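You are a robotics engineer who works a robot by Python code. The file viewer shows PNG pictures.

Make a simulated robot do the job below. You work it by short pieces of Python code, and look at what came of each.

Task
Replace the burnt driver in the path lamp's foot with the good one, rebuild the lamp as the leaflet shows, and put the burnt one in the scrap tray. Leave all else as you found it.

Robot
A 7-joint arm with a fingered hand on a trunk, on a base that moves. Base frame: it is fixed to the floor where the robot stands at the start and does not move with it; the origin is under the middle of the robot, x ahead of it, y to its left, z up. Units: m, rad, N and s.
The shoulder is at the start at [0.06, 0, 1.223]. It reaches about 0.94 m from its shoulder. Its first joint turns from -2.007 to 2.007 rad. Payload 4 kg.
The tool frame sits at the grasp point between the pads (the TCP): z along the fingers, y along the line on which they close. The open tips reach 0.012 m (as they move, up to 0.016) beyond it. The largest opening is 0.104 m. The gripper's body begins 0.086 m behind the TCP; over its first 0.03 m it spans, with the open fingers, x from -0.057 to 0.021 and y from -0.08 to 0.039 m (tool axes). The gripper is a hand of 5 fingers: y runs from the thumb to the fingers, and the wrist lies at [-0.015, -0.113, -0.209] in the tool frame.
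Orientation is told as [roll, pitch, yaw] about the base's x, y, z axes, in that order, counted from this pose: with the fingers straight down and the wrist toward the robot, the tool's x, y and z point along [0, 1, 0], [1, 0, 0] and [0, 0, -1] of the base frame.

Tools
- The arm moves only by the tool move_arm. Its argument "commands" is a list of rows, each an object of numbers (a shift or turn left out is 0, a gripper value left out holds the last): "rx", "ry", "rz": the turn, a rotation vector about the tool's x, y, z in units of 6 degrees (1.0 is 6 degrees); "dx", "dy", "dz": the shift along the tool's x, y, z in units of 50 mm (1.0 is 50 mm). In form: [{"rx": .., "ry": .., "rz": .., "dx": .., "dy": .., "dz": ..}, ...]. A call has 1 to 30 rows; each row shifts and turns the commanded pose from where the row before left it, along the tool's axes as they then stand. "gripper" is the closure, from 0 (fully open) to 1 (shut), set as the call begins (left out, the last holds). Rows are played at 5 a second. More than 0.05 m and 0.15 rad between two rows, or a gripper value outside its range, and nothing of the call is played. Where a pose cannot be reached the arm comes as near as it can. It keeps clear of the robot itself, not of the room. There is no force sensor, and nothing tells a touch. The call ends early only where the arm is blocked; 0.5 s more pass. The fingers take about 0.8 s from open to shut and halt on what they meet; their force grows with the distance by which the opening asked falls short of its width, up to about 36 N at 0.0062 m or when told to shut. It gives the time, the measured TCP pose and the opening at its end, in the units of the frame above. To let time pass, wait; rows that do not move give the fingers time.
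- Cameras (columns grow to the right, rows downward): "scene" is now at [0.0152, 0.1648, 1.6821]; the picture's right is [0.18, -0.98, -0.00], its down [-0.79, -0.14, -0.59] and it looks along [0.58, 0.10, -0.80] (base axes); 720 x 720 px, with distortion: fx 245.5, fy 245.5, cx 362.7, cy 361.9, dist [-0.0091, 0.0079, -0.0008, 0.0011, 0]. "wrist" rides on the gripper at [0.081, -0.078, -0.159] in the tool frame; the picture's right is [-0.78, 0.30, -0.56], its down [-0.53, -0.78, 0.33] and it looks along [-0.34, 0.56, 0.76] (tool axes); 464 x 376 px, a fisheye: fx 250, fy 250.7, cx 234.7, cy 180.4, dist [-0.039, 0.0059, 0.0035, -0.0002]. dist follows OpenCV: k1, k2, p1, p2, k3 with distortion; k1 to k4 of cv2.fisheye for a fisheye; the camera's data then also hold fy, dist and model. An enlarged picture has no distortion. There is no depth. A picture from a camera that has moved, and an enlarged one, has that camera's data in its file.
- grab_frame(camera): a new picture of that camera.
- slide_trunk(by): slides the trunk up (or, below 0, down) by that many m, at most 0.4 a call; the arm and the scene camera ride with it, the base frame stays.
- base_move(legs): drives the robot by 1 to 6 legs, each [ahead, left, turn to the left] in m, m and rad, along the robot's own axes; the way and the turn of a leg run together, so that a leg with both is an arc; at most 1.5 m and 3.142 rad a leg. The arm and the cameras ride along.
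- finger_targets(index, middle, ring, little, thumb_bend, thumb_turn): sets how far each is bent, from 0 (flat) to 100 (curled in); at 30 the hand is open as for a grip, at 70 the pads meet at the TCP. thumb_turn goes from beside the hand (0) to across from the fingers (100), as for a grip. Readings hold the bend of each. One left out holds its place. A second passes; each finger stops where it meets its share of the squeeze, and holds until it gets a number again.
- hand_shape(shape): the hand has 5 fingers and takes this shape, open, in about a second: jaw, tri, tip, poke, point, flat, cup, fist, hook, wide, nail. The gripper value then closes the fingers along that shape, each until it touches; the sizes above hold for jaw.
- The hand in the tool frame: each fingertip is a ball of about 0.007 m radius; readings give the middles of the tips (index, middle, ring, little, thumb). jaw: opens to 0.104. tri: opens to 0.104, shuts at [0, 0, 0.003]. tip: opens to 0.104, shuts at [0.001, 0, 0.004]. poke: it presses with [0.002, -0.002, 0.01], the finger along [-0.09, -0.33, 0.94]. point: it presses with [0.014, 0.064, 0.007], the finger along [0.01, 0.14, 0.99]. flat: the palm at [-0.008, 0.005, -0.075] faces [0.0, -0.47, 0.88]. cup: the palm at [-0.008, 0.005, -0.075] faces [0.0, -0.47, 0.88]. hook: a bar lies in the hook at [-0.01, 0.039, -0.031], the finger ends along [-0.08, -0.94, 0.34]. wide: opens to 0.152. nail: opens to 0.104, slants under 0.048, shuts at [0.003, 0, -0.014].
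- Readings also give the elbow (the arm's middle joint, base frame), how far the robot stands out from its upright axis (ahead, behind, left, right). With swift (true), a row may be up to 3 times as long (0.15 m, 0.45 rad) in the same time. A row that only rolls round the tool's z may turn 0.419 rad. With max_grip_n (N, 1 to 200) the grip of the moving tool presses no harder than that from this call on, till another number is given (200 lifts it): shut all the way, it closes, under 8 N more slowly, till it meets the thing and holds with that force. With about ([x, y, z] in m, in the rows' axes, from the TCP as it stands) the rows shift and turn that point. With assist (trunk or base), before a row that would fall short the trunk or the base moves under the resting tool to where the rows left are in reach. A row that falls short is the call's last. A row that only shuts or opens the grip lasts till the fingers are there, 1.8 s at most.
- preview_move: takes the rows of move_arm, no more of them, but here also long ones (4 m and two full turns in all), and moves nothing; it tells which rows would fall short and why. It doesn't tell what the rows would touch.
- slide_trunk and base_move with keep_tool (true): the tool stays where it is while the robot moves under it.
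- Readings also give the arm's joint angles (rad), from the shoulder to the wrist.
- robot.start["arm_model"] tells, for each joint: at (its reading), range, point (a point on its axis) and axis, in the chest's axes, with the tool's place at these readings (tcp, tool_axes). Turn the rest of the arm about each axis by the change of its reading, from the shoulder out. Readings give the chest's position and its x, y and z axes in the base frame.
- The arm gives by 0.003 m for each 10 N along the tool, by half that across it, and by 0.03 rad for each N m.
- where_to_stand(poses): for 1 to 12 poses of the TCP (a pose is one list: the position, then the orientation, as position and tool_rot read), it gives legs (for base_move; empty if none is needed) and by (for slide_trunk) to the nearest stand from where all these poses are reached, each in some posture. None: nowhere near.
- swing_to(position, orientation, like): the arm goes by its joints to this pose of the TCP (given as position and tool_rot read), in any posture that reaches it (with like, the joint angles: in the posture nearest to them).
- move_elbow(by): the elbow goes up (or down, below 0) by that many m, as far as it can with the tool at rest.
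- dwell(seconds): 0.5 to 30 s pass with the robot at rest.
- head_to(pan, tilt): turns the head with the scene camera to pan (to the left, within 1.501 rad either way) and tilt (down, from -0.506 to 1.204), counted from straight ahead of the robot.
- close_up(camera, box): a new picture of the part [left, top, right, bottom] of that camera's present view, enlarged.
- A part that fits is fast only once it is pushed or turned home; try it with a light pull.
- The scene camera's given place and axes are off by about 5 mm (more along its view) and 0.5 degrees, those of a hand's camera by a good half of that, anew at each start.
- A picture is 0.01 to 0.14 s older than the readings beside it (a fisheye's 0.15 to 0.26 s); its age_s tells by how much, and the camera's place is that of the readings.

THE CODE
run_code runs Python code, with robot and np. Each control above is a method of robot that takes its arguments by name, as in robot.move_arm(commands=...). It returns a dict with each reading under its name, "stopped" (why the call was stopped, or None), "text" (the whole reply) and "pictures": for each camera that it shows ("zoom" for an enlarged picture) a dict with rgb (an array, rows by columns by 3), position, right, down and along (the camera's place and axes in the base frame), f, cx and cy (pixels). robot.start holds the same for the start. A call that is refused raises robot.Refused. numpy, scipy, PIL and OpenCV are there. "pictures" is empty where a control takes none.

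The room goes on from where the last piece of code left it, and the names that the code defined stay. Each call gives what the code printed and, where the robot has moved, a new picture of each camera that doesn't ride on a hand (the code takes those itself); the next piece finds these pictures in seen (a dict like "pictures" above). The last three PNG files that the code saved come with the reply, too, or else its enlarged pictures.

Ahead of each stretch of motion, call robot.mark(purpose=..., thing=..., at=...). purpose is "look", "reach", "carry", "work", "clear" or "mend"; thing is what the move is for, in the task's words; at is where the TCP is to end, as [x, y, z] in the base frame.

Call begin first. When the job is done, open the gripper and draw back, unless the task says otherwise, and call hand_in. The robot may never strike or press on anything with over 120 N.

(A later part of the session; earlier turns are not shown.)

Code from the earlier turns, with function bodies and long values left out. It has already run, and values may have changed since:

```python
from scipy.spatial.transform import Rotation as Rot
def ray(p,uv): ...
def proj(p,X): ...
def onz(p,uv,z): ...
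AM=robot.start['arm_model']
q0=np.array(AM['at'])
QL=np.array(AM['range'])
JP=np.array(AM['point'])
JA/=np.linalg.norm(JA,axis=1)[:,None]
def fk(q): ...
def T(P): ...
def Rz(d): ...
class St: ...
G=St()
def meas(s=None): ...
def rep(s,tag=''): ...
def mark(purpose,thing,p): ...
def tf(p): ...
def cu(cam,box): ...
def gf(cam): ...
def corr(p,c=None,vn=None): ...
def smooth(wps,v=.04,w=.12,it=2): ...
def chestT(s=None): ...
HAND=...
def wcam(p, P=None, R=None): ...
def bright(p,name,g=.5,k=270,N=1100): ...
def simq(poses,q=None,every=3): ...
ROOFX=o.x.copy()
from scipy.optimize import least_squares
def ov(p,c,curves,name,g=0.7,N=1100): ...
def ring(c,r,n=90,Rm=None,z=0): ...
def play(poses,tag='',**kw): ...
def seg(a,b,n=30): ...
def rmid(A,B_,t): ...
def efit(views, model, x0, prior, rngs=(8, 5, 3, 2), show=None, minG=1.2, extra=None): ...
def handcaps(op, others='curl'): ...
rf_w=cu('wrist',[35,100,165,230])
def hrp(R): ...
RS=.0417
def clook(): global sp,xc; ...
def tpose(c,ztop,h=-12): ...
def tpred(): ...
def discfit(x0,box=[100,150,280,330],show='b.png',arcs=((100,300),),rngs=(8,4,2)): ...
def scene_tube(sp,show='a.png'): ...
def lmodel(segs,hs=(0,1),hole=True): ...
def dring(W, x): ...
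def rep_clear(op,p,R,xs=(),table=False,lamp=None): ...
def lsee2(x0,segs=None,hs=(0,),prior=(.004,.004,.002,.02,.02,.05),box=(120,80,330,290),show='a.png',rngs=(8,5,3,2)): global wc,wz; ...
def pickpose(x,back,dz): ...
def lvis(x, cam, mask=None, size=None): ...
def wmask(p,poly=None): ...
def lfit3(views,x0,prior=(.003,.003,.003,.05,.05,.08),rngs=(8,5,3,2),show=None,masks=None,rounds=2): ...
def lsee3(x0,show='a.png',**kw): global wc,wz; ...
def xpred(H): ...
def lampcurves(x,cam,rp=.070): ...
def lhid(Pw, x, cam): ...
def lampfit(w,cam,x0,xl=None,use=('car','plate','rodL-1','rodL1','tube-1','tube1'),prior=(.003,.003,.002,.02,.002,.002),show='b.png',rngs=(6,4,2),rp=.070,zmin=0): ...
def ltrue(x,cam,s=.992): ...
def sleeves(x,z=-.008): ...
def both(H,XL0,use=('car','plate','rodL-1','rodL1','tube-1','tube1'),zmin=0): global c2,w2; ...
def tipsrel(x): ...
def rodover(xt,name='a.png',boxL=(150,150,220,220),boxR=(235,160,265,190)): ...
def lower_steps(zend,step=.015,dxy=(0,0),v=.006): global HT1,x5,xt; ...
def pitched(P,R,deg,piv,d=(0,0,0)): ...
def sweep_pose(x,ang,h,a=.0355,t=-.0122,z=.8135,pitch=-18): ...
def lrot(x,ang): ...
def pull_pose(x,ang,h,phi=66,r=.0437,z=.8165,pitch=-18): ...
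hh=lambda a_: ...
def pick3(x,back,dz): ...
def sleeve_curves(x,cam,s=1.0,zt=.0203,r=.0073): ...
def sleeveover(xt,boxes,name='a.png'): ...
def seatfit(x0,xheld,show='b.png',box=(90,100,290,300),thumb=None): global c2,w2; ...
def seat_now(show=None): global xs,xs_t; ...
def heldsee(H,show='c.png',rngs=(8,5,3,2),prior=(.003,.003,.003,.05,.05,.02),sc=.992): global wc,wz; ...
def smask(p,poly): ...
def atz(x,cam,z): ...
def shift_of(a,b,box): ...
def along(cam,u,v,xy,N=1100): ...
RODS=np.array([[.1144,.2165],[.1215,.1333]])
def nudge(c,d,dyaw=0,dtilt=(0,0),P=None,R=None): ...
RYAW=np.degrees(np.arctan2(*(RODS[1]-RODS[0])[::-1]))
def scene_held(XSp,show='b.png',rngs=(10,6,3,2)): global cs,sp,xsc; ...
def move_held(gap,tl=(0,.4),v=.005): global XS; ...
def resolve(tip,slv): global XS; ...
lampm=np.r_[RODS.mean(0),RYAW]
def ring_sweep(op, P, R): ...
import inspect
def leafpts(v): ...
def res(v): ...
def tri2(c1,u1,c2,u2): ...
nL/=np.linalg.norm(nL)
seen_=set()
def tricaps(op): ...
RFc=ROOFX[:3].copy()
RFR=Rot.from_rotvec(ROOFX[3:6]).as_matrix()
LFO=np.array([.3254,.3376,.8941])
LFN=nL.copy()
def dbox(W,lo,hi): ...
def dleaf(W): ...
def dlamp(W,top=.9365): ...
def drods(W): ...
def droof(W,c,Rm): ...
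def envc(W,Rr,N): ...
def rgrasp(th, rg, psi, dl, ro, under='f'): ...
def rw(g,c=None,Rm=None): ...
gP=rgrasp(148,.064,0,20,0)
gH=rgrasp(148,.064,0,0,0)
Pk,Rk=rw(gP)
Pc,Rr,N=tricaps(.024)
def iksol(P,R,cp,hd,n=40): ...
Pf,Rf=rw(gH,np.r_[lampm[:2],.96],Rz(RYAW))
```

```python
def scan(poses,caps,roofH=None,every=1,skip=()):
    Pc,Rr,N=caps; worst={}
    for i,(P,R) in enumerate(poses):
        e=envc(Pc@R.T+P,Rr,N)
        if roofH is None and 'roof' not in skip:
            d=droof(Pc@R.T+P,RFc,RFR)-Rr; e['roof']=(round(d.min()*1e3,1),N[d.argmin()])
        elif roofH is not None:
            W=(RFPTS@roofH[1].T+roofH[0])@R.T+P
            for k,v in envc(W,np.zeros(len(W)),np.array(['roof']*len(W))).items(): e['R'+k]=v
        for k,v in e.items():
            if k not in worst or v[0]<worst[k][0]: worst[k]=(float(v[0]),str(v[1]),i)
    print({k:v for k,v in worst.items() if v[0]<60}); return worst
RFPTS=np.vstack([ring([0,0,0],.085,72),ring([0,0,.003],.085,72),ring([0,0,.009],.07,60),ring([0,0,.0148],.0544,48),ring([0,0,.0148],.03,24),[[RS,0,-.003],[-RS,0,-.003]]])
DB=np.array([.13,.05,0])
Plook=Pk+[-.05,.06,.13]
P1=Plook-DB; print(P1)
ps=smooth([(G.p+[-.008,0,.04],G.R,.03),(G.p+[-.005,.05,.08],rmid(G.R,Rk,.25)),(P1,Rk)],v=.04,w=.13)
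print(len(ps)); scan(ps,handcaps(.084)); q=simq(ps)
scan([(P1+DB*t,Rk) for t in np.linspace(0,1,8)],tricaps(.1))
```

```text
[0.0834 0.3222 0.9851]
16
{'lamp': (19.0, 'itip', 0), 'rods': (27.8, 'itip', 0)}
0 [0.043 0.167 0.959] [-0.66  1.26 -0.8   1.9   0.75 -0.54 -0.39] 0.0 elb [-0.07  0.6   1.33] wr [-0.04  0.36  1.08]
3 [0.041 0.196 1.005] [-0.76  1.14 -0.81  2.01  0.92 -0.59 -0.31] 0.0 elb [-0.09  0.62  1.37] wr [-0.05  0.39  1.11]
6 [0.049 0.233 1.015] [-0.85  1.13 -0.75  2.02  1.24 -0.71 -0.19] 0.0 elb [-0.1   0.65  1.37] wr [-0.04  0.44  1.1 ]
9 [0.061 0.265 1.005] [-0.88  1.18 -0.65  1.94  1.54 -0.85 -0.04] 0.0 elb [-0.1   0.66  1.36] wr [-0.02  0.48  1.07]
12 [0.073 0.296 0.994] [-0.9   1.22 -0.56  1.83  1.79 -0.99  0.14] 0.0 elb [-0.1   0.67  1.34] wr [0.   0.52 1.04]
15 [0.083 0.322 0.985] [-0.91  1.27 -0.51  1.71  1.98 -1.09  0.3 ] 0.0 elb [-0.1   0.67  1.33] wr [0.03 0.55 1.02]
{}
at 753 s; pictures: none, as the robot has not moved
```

```python
mark('clear','top louvre',P1)
s=play(ps,'withdraw')
sp=cu('scene',[430,335,490,395]); bright(sp,'a.png',.7,255)
sB=cu('scene',[395,315,460,380]); bright(sB,'b.png',.6,270)
sAll0=cu('scene',[380,290,510,420])
print(G.s['robot x, y, heading'],G.s['chest position'],G.s['chest axes'])
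```

```text
withdraw t 756.5 stop None pos [0.0834 0.3231 0.9861] err mm [0.  0.9 1. ] rot [ 0.13 -0.01 -0.05] open 0.0839 q [-0.92  1.26 -0.52  1.72  1.99 -1.08  0.3 ] elb [-0.1   0.68  1.33]
[0.0838, -0.1727, 0.392] [0.0833, -0.1741, 1.2237] [[0.9247, 0.3806, -0.0014], [-0.3806, 0.9247, -0.0017], [0.0007, 0.0021, 1.0]]
at 756 s; pictures: scene, a.png, b.png
```

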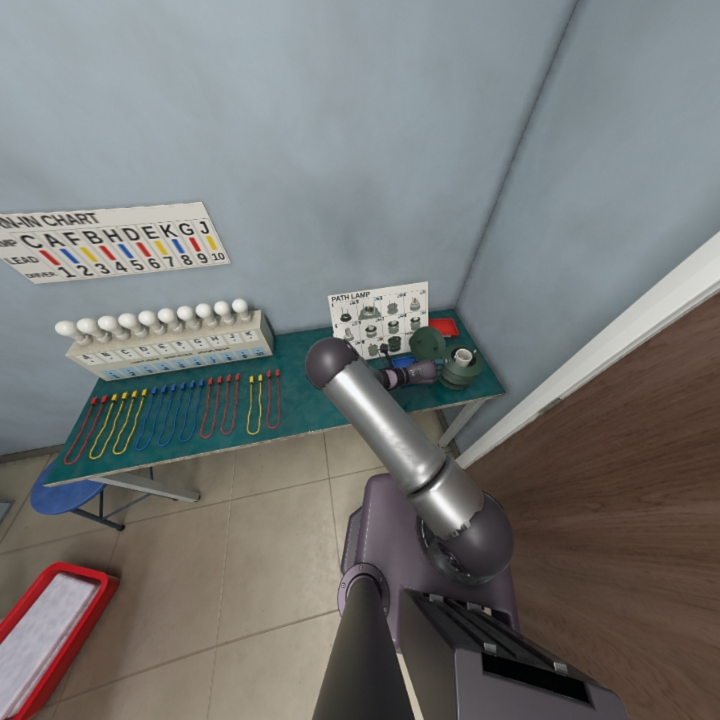

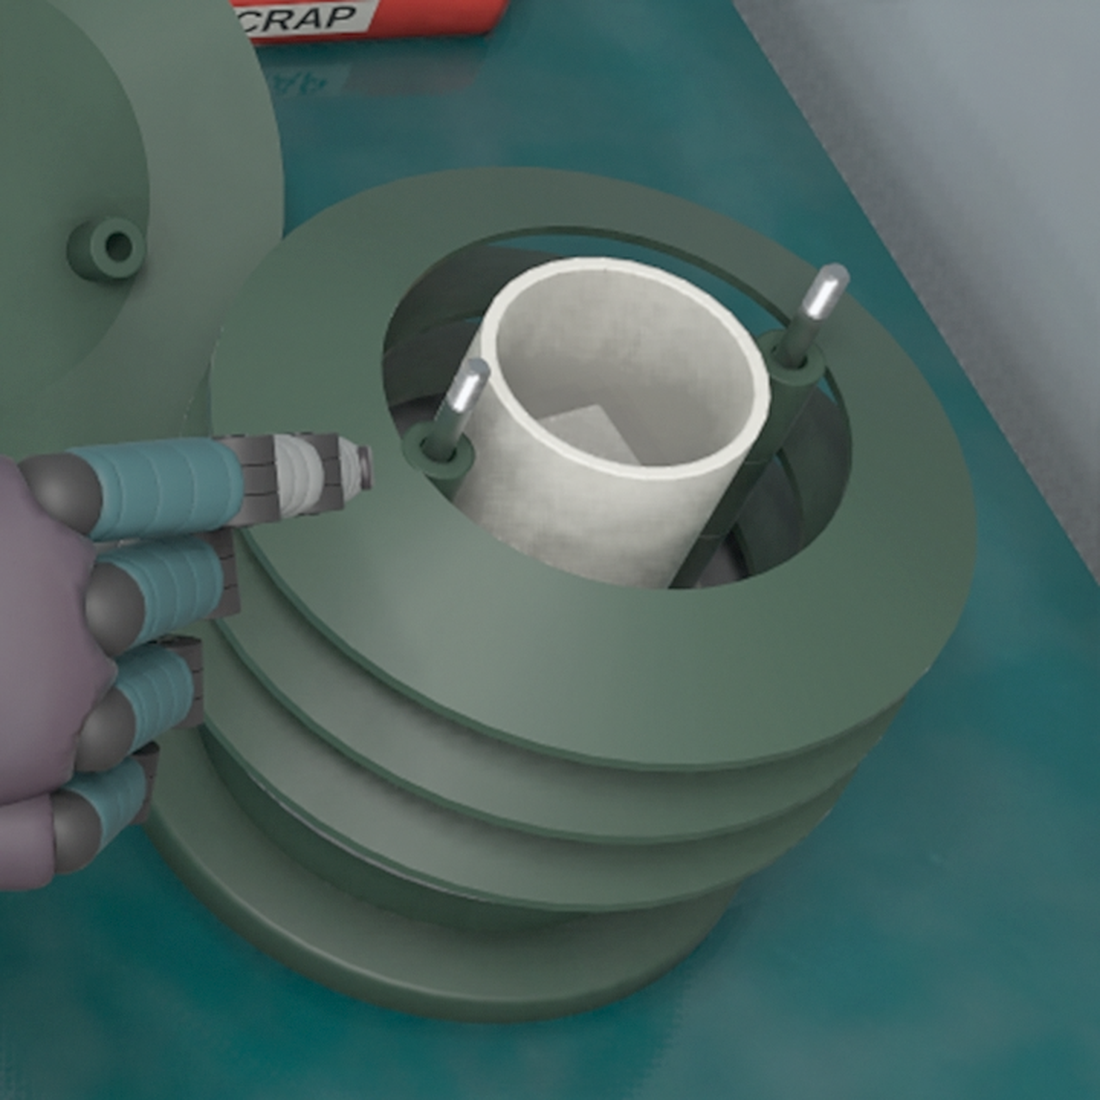

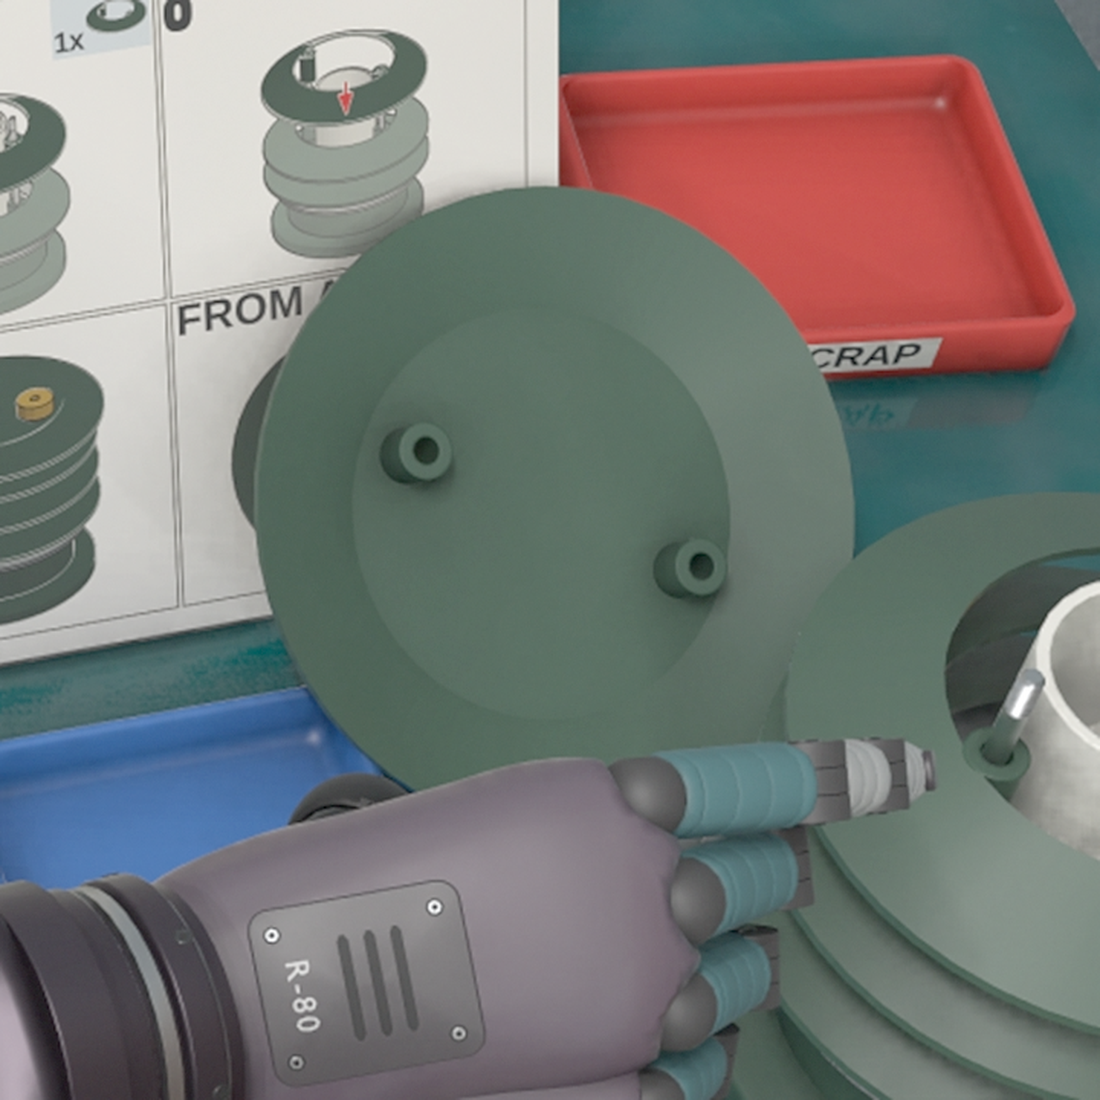

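```python
mark('reach','roof',Plook)
s=robot.hand_shape(shape='tri'); rep(s,'tri')
old=G.s; errp=meas()[0]-G.p; errR=meas()[1]@G.R.T
h0=np.radians(-22.0)
s=robot.base_move(legs=[[float(DB[0]*np.cos(h0)+DB[1]*np.sin(h0)),float(-DB[0]*np.sin(h0)+DB[1]*np.cos(h0)),0]])
print(s['text'])
b0=np.array(old['robot x, y, heading']); b1=np.array(s['robot x, y, heading']); dh=np.degrees(b1[2]-b0[2])
c0=T([b0[0],b0[1],0]); c1=T([b1[0],b1[1],0]); print(c0,c1,dh)
GP_old=(G.p.copy(),G.R.copy(),G.cp.copy(),G.cR.copy())
G.p=c1+Rz(dh)@(G.p-c0); G.R=Rz(dh)@G.R; G.cp=c1+Rz(dh)@(G.cp-c0); G.cR=Rz(dh)@G.cR
rep(s,'base'); print(errp)
```

```text
tri t 757.4 stop None pos [0.0855 0.3224 0.9867] err mm [2.1 0.3 1.6] rot [ 0.18  0.18 -0.01] open 0.1011 q [-0.92  1.26 -0.52  1.72  1.99 -1.08  0.3 ] elb [-0.1   0.67  1.33]
time_s: 759.1
position: [0.6622, 0.1728, 0.9863]
tool_rot: [0.84, -0.612, -1.334]
opening: 0.0991
shape: tri
bend: [30.0, 30.0, 95.0, 96.0, 33.0, 97.0]
fingertips: [[0.0092, 0.0595, 0.0034], [-0.0093, 0.0596, 0.0043], [-0.0255, -0.0064, -0.0553], [-0.0371, -0.0076, -0.0623], [0.0007, -0.0588, 0.0027]]
joint angles: [-0.915, 1.262, -0.517, 1.714, 1.986, -1.082, 0.293]
elbow: [0.2863, 0.2957, 1.3307]
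trunk travel left (down, up): [-0.803, 0.187]
robot x, y, heading: [0.1403, -0.0468, 0.388]
stands out: [0.587, 0.276, 0.344, 0.276]
chest position: [0.1412, -0.0455, 1.223]
chest axes: [[0.9257, 0.3784, -0.0017], [-0.3784, 0.9256, -0.0019], [0.0008, 0.0024, 1.0]]
head pan, tilt: [0.176, 0.935]
[-0.4406  0.531   0.    ] [-0.3122  0.5816  0.    ] -0.2291831180523295
base t 759.1 stop None pos [0.2146 0.3743 0.9863] err mm [3.7 3.6 1.2] rot [0.23 0.15 0.05] open 0.0991 q [-0.92  1.26 -0.52  1.71  1.99 -1.08  0.29] elb [0.03 0.72 1.33]
[0.0021 0.0003 0.0016]
at 759 s; pictures: scene
```

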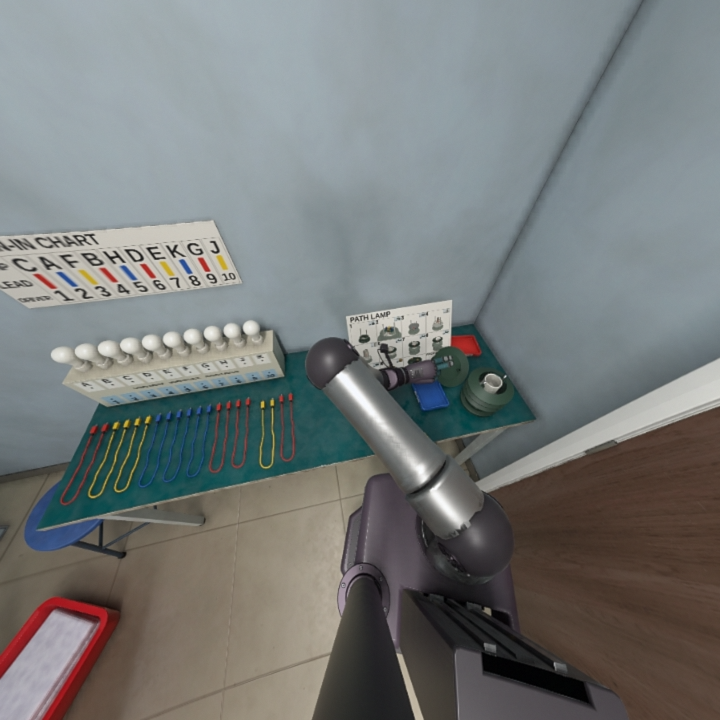

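```python
Pm,Rm_=meas(); G.p=Pm-np.array([.0012,.0005,.0013]); G.R=errR.T@Rm_
G.cR=Rz(-.14)@GP_old[3]
off_old=meas(old)[0]-(GP_old[3]@fk(np.array(old['joint angles']))[0]+GP_old[2])
G.cp=Pm-off_old-G.cR@fk(np.array(G.s['joint angles']))[0]; print(G.cp,T(G.s['chest position']),off_old,chestT())
sp_old=sp; cs_old=corr(sp_old)
LB=[455,360,520,425]
sp=cu('scene',LB); cs=corr(sp)
cur=[ring(np.r_[lampm[:2],.947],.029,60),ring(np.r_[lampm[:2],.9163],.0793,120),ring(np.r_[lampm[:2],.936],.048,90)]+[seg(np.r_[q,.9366],np.r_[q,.9645],10) for q in RODS]
ov(sp,cs,cur,'a.png'); ov(sp_old,cs_old,cur,'c.png')
sr=cu('scene',[420,335,490,405]); csr=corr(sr)
ov(sr,csr,[ring(RFc,.085,120,RFR),ring(RFc,.0544,90,RFR,z=.0115),ring(RFc+RFR@[RS,0,-.002],.0075,30,RFR),ring(RFc+RFR@[-RS,0,-.002],.0075,30,RFR)],'b.png')
```

```text
[-0.3129  0.5807  1.2228] [-0.3107  0.5819  1.223 ] [ 0.0029  0.0003 -0.0003] [-0.3129  0.5807  1.2228]
at 759 s; pictures: a.png, c.png, b.png
```

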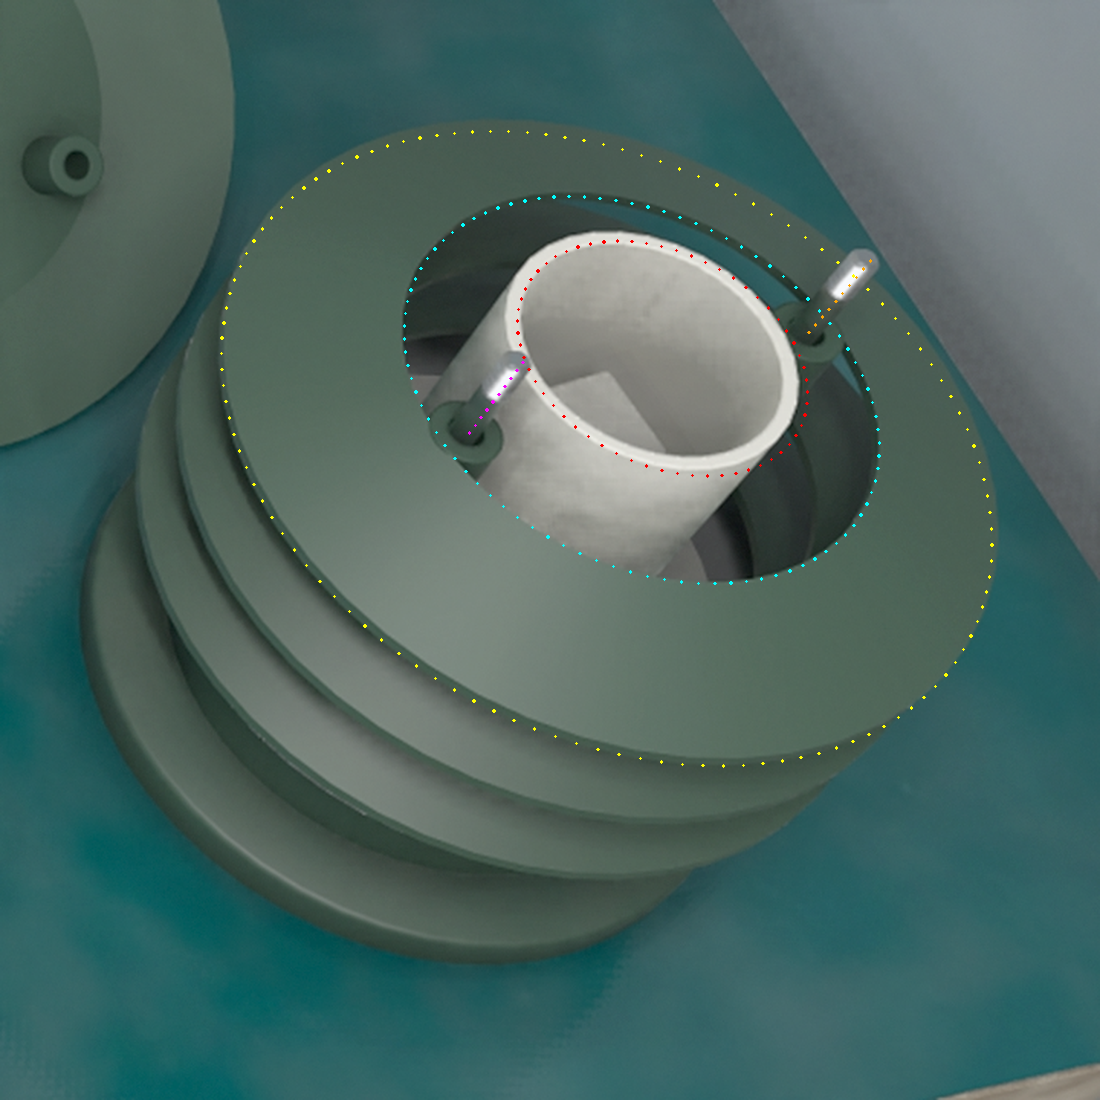

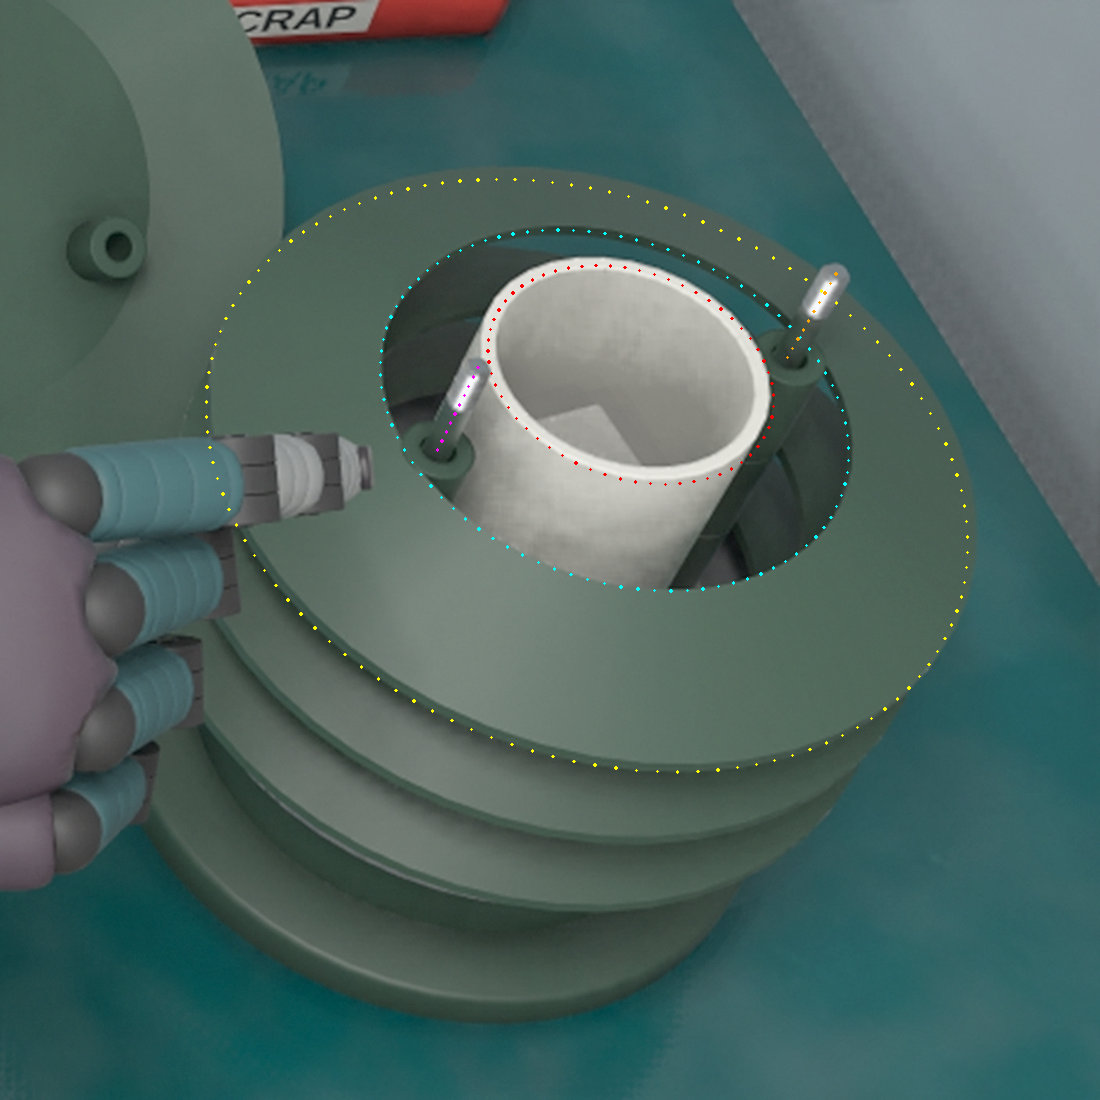

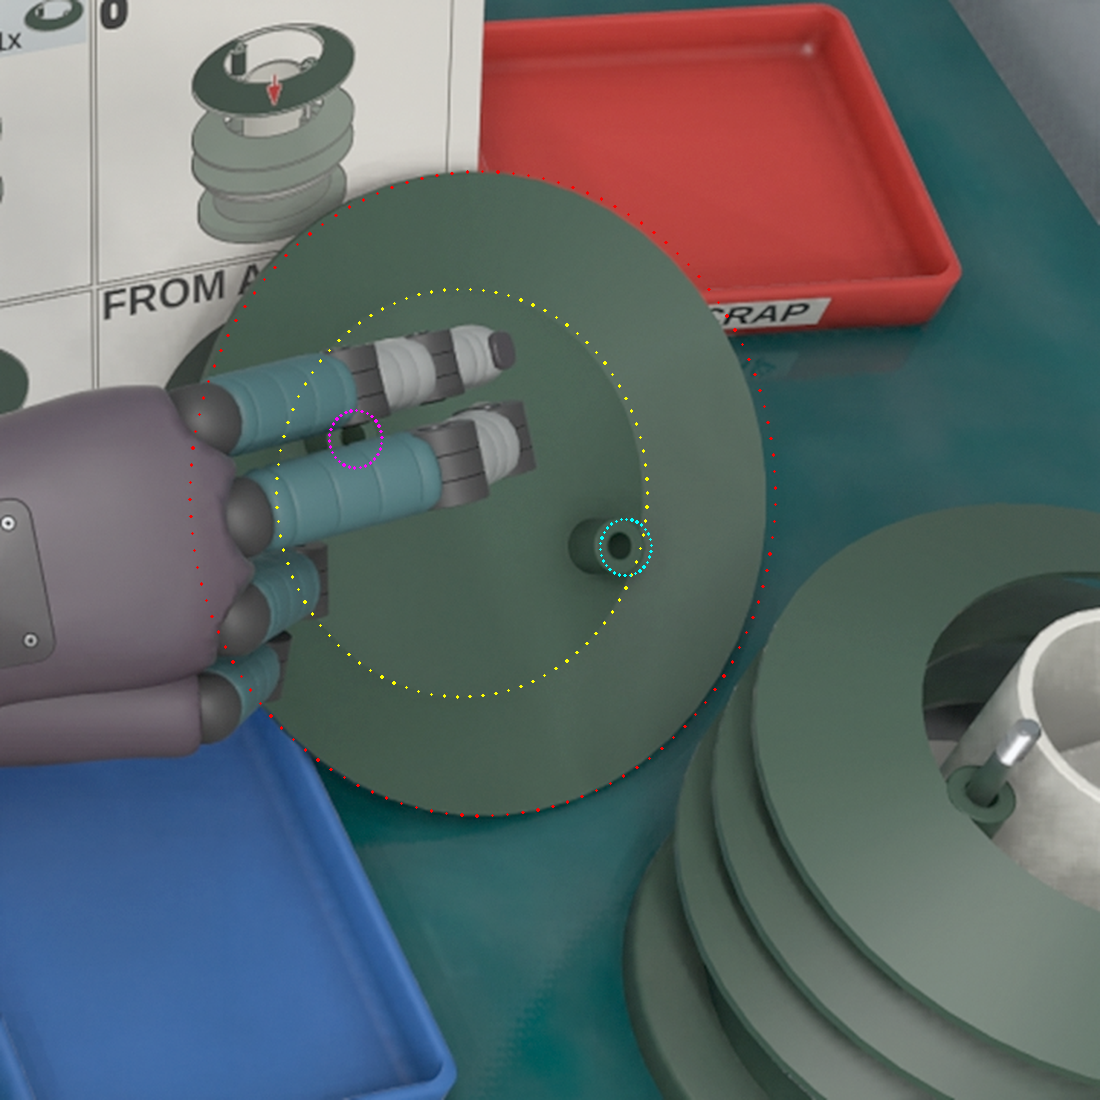

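```python
wp=gf('wrist'); cw=wcam(wp)
cur=[ring(RFc,.085,120,RFR),ring(RFc,.0544,90,RFR,z=.0115),ring(RFc+RFR@[RS,0,-.002],.0075,30,RFR),ring(RFc+RFR@[-RS,0,-.002],.0075,30,RFR)]
ov(wp,cw,cur+[seg(np.r_[q,.9366],np.r_[q,.9645],6) for q in RODS],'a.png')
u=proj(cw,cur[0]); lo=u.min(0); hi=u.max(0); c_=(lo+hi)/2; h_=(hi-lo).max()/2+12; print(c_,h_)
wz=cu('wrist',[c_[0]-h_,c_[1]-h_,c_[0]+h_,c_[1]+h_]); cz=wcam(wz); ov(wz,cz,cur,'b.png',g=.6)
st=cu('scene',[478,368,512,402]); bright(st,'c.png',.8,255); cst=corr(st)
```

```text
[182.6683 266.9054] 61.57690252186744
at 759 s; pictures: a.png, b.png, c.png
```

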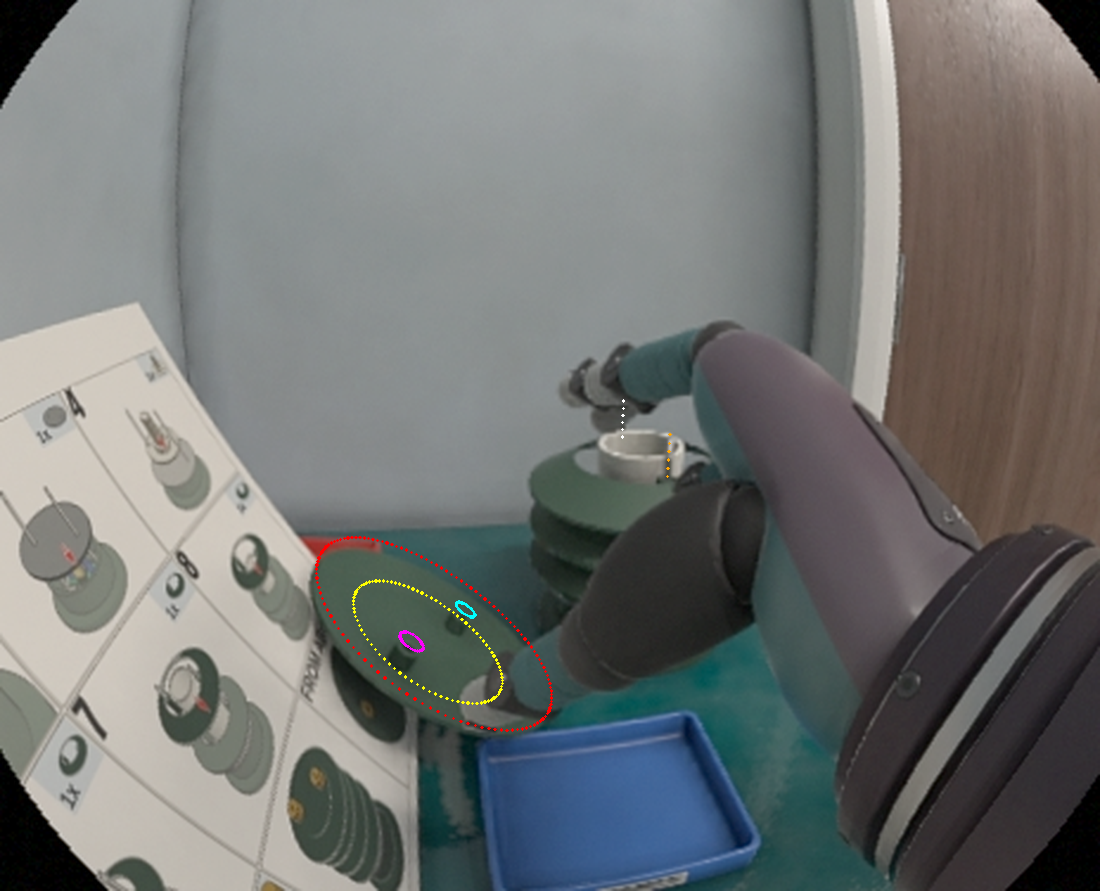

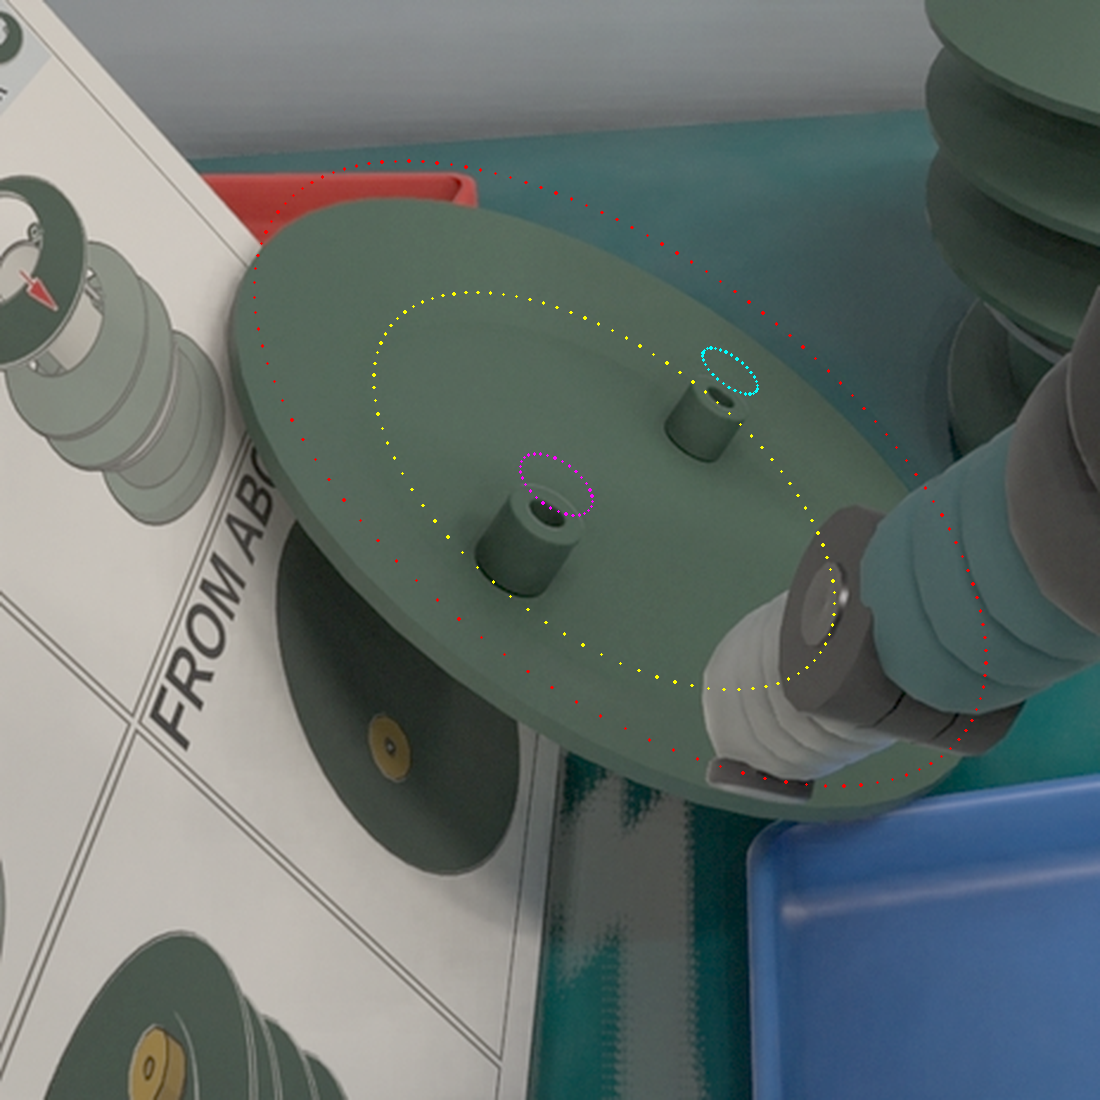

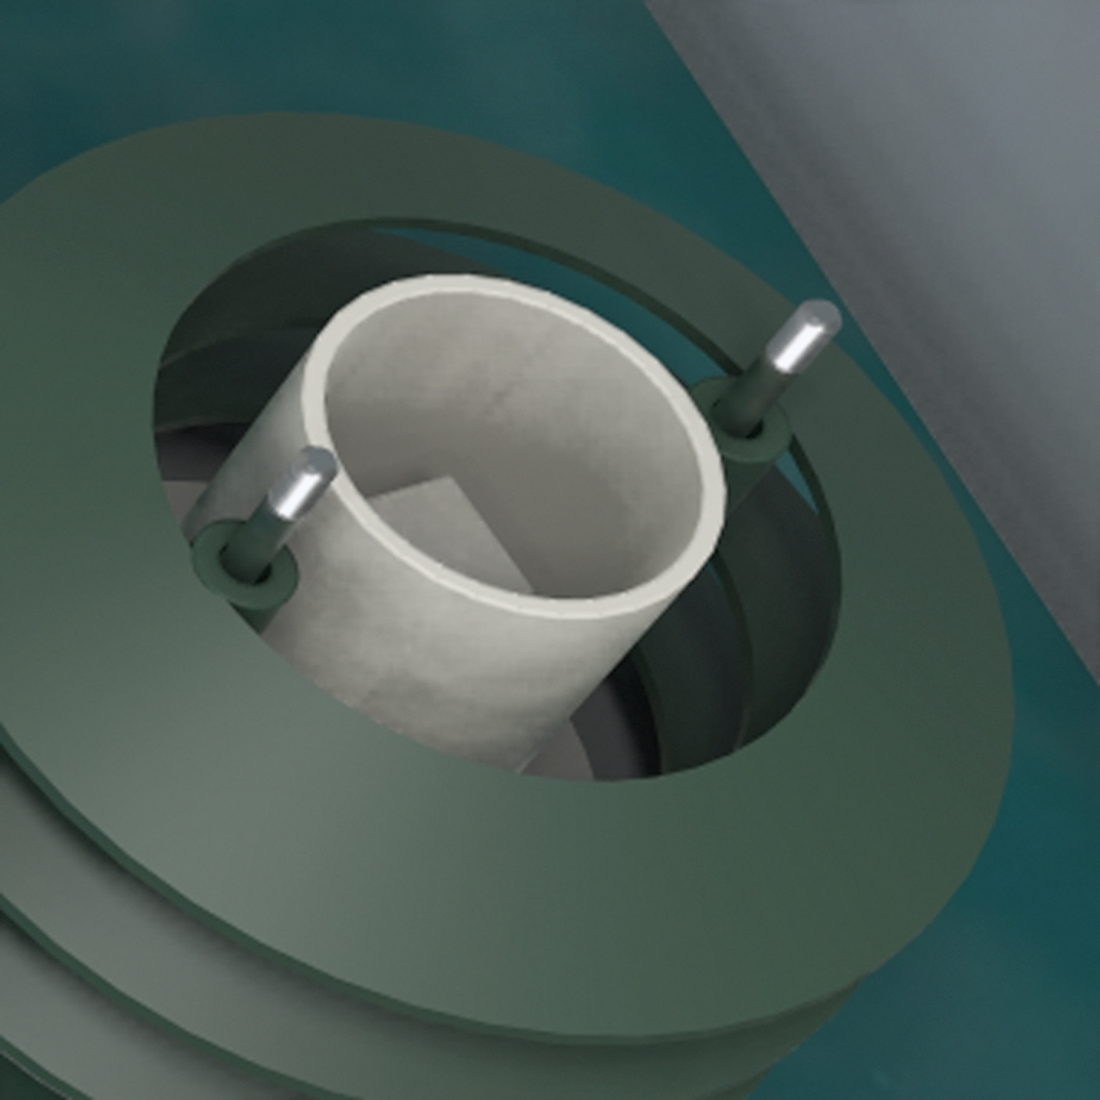

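```python
def pk(p,u,v,N=1100): k=p['rgb'].shape[1]/N; return np.array([u*k-.5,v*k-.5])
def triN(obs):
    A=np.zeros((3,3)); b=np.zeros(3)
    for c,uv,w in obs:
        d=ray(c,uv); M=(np.eye(3)-np.outer(d,d))*w; A+=M; b+=M@np.array(c['position'])
    P=np.linalg.solve(A,b); return P,[round(float(np.linalg.norm(np.cross(P-np.array(c['position']),ray(c,uv)))*1e3),1) for c,uv,w in obs]
czm=corr(wz); csB=corr(sB); crf=corr(rf_w)
print(triN([(czm,pk(wz,547,512),1),(csB,pk(sB,426,451),1),(crf,pk(rf_w,510,486),1)]))
print(triN([(czm,pk(wz,720,397),1),(csB,pk(sB,701,566),1),(crf,pk(rf_w,846,649),1),(csr,pk(sr,620,546),1)]))
print(RFc+RFR@[-RS,0,-.002],RFc+RFR@[RS,0,-.002])
print('rod tips',onz(cst,pk(st,318,462),.9645),onz(cst,pk(st,822,316),.9645),RODS)
def arcp(r,z,a0,a1,n=None):
    a=np.radians(np.arange(a0,a1+.1,3. if n is None else (a1-a0)/n)); return np.c_[r*np.cos(a),r*np.sin(a),z+0*a]
def circ(cx,r,z,n=24):
    a=np.linspace(0,2*np.pi,n,endpoint=False); return np.c_[cx+r*np.cos(a),r*np.sin(a),z+0*a]
# x: dpos(3), drot(3), r, thick, r_in, z_in, z_tip, + wrist offset(3)
def rmod(x,i):
    Rm=Rot.from_rotvec(x[3:6]).as_matrix()@RFR; c=RFc+x[:3]; r,t,ri,zi,zt=x[6:11]
    if i==0: L=[arcp(r,0,-125,15),arcp(r,t,135,225),circ(-RS,.0075,zt),circ(RS,.0075,zt),circ(-RS,.0036,zt,16),circ(RS,.0036,zt,16)]
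    if i==1: L=[arcp(r,0,-100,20),arcp(ri,zi,-180,180),circ(-RS,.0075,zt),circ(RS,.0075,zt),circ(-RS,.0036,zt,16),circ(RS,.0036,zt,16)]
    if i==2: L=[arcp(r,0,-100,100),arcp(ri,zi,-180,180),circ(-RS,.0075,zt),circ(RS,.0075,zt),circ(-RS,.0036,zt,16),circ(RS,.0036,zt,16)]
    return [l@Rm.T+c for l in L]
x0=np.r_[.001,0,-.003,0,0,0,.085,.004,.0544,.0115,-.002]
x,stt=efit([(wz,czm),(sB,csB),(rf_w,crf)],rmod,x0,[.005]*3+[.05]*3+[.002,.002,.002,.003,.003],rngs=(12,8,5,3,2),show=['a.png','b.png','c.png']); print(x.round(4),stt)
```

```text
(array([0.281 , 0.2797, 0.8699]), [0.4, 1.2, 0.9])
(array([0.2513, 0.2069, 0.8388]), [0.3, 0.7, 0.7, 0.3])
[0.2774 0.281  0.8746] [0.2473 0.2091 0.845 ]
rod tips [0.1148 0.2177 0.9645] [0.1217 0.1343 0.9645] [[0.1144 0.2165]
 [0.1215 0.1333]]
[ 0.0039 -0.0009 -0.0058  0.0218  0.0335  0.0179  0.0868  0.0019  0.0545
  0.0062 -0.0025] (562, 0.32)
at 759 s; pictures: a.png, b.png, c.png
```

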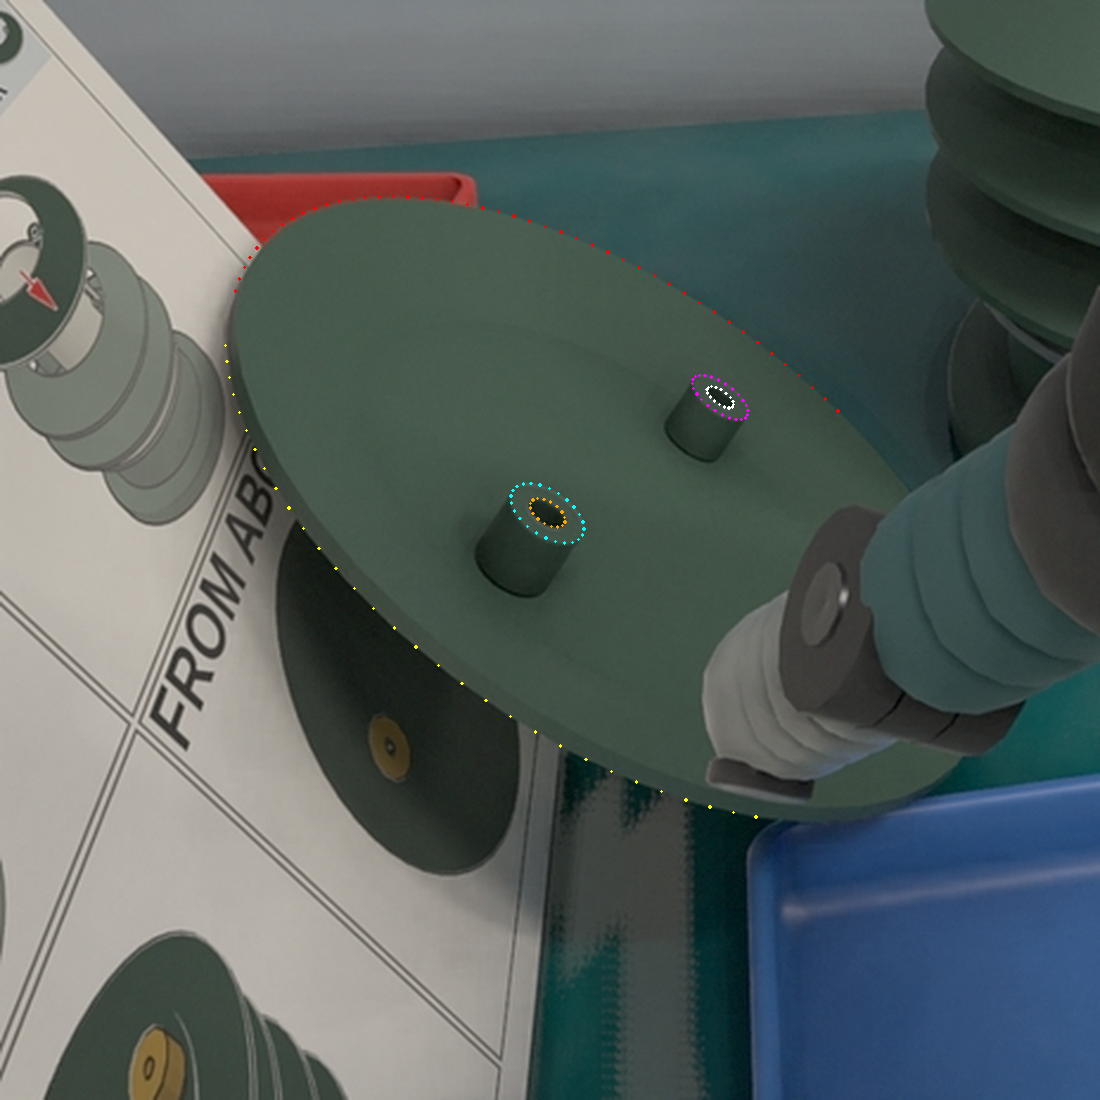

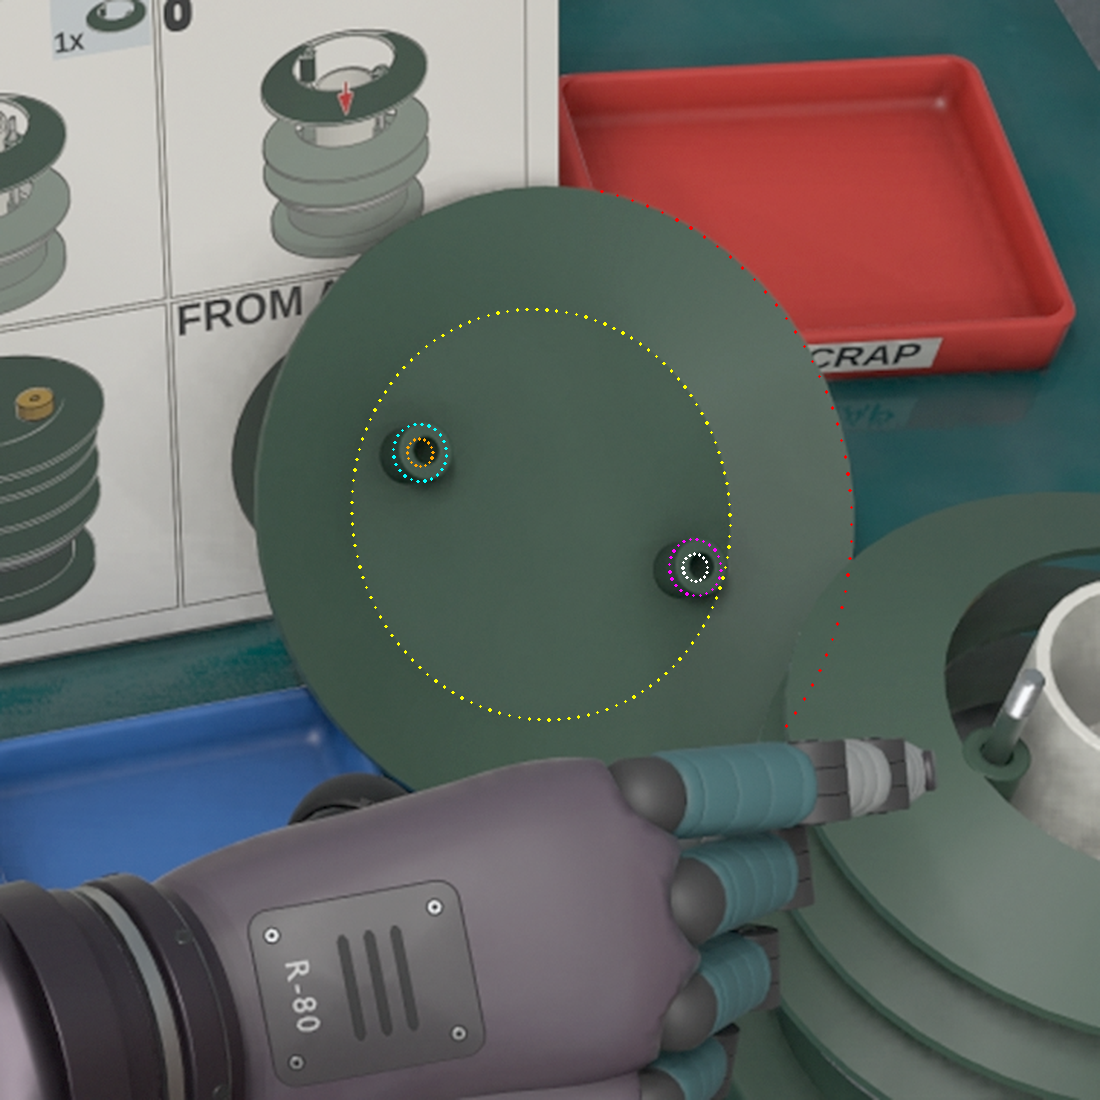

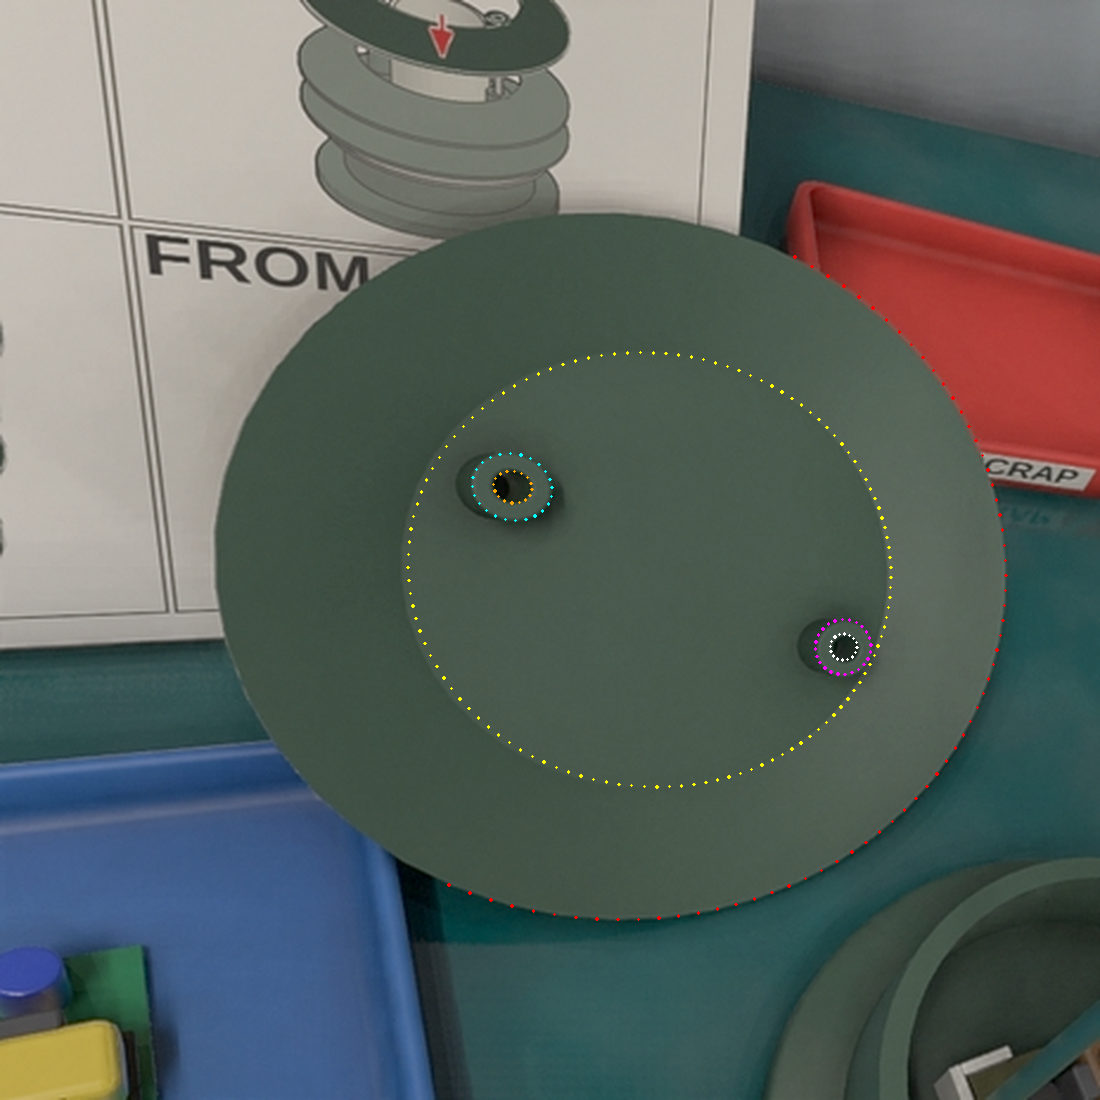

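```python
views=[(wz,czm),(sB,csB),(rf_w,crf),(sr,csr)]
def rmod(x,i):
    Rm=Rot.from_rotvec(x[3:6]).as_matrix()@RFR; c=RFc+x[:3]; r,t,ri,zi,zt=x[6:11]; RSx=.042
    if i>0: cm=views[i][1]; c=c+cm['right']*x[9+2*i]+cm['down']*x[10+2*i]
    def base(sg,a0,a1): return arcp(.0075,zi,a0,a1,10)+[sg*RSx,0,0]
    S=[circ(-RSx,.0075,zt),circ(RSx,.0075,zt),circ(-RSx,.0036,zt,16),circ(RSx,.0036,zt,16)]
    if i==0: L=[arcp(r,0,-105,15),arcp(r,t,135,225),arcp(r,0,135,215),base(-1,90,220),base(1,90,220)]+S
    if i==1: L=[arcp(r,0,-170,-5),arcp(r,0,105,150),arcp(ri,zi,-180,180),base(-1,100,200),base(1,100,200)]+S
    if i==2: L=[arcp(r,0,-180,180),arcp(ri,zi,-180,180),base(-1,100,200),base(1,100,200)]+S
    if i==3: L=[arcp(r,0,-140,100),base(1,100,200),S[1],S[3]]
    return [l@Rm.T+c for l in L]
x0=np.r_[.004,-.001,-.0045,0.01,0.01,0.0,.0853,.0035,.0544,.0115,-.002,np.zeros(6)]
x,stt=efit(views,rmod,x0,[.005]*3+[.05]*3+[.001,.002,.002,.003,.003]+[.003]*6,rngs=(8,5,3,2,2),show=['a.png','b.png','c.png']); print(x.round(4),stt)
```

```text
[ 0.0034  0.0013 -0.0039  0.0259  0.0314  0.0199  0.0857  0.003   0.0547
  0.0099 -0.0019  0.0034  0.0001  0.0024  0.0009  0.0024 -0.0001] (925, 0.25)
at 759 s; pictures: a.png, b.png, c.png
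```

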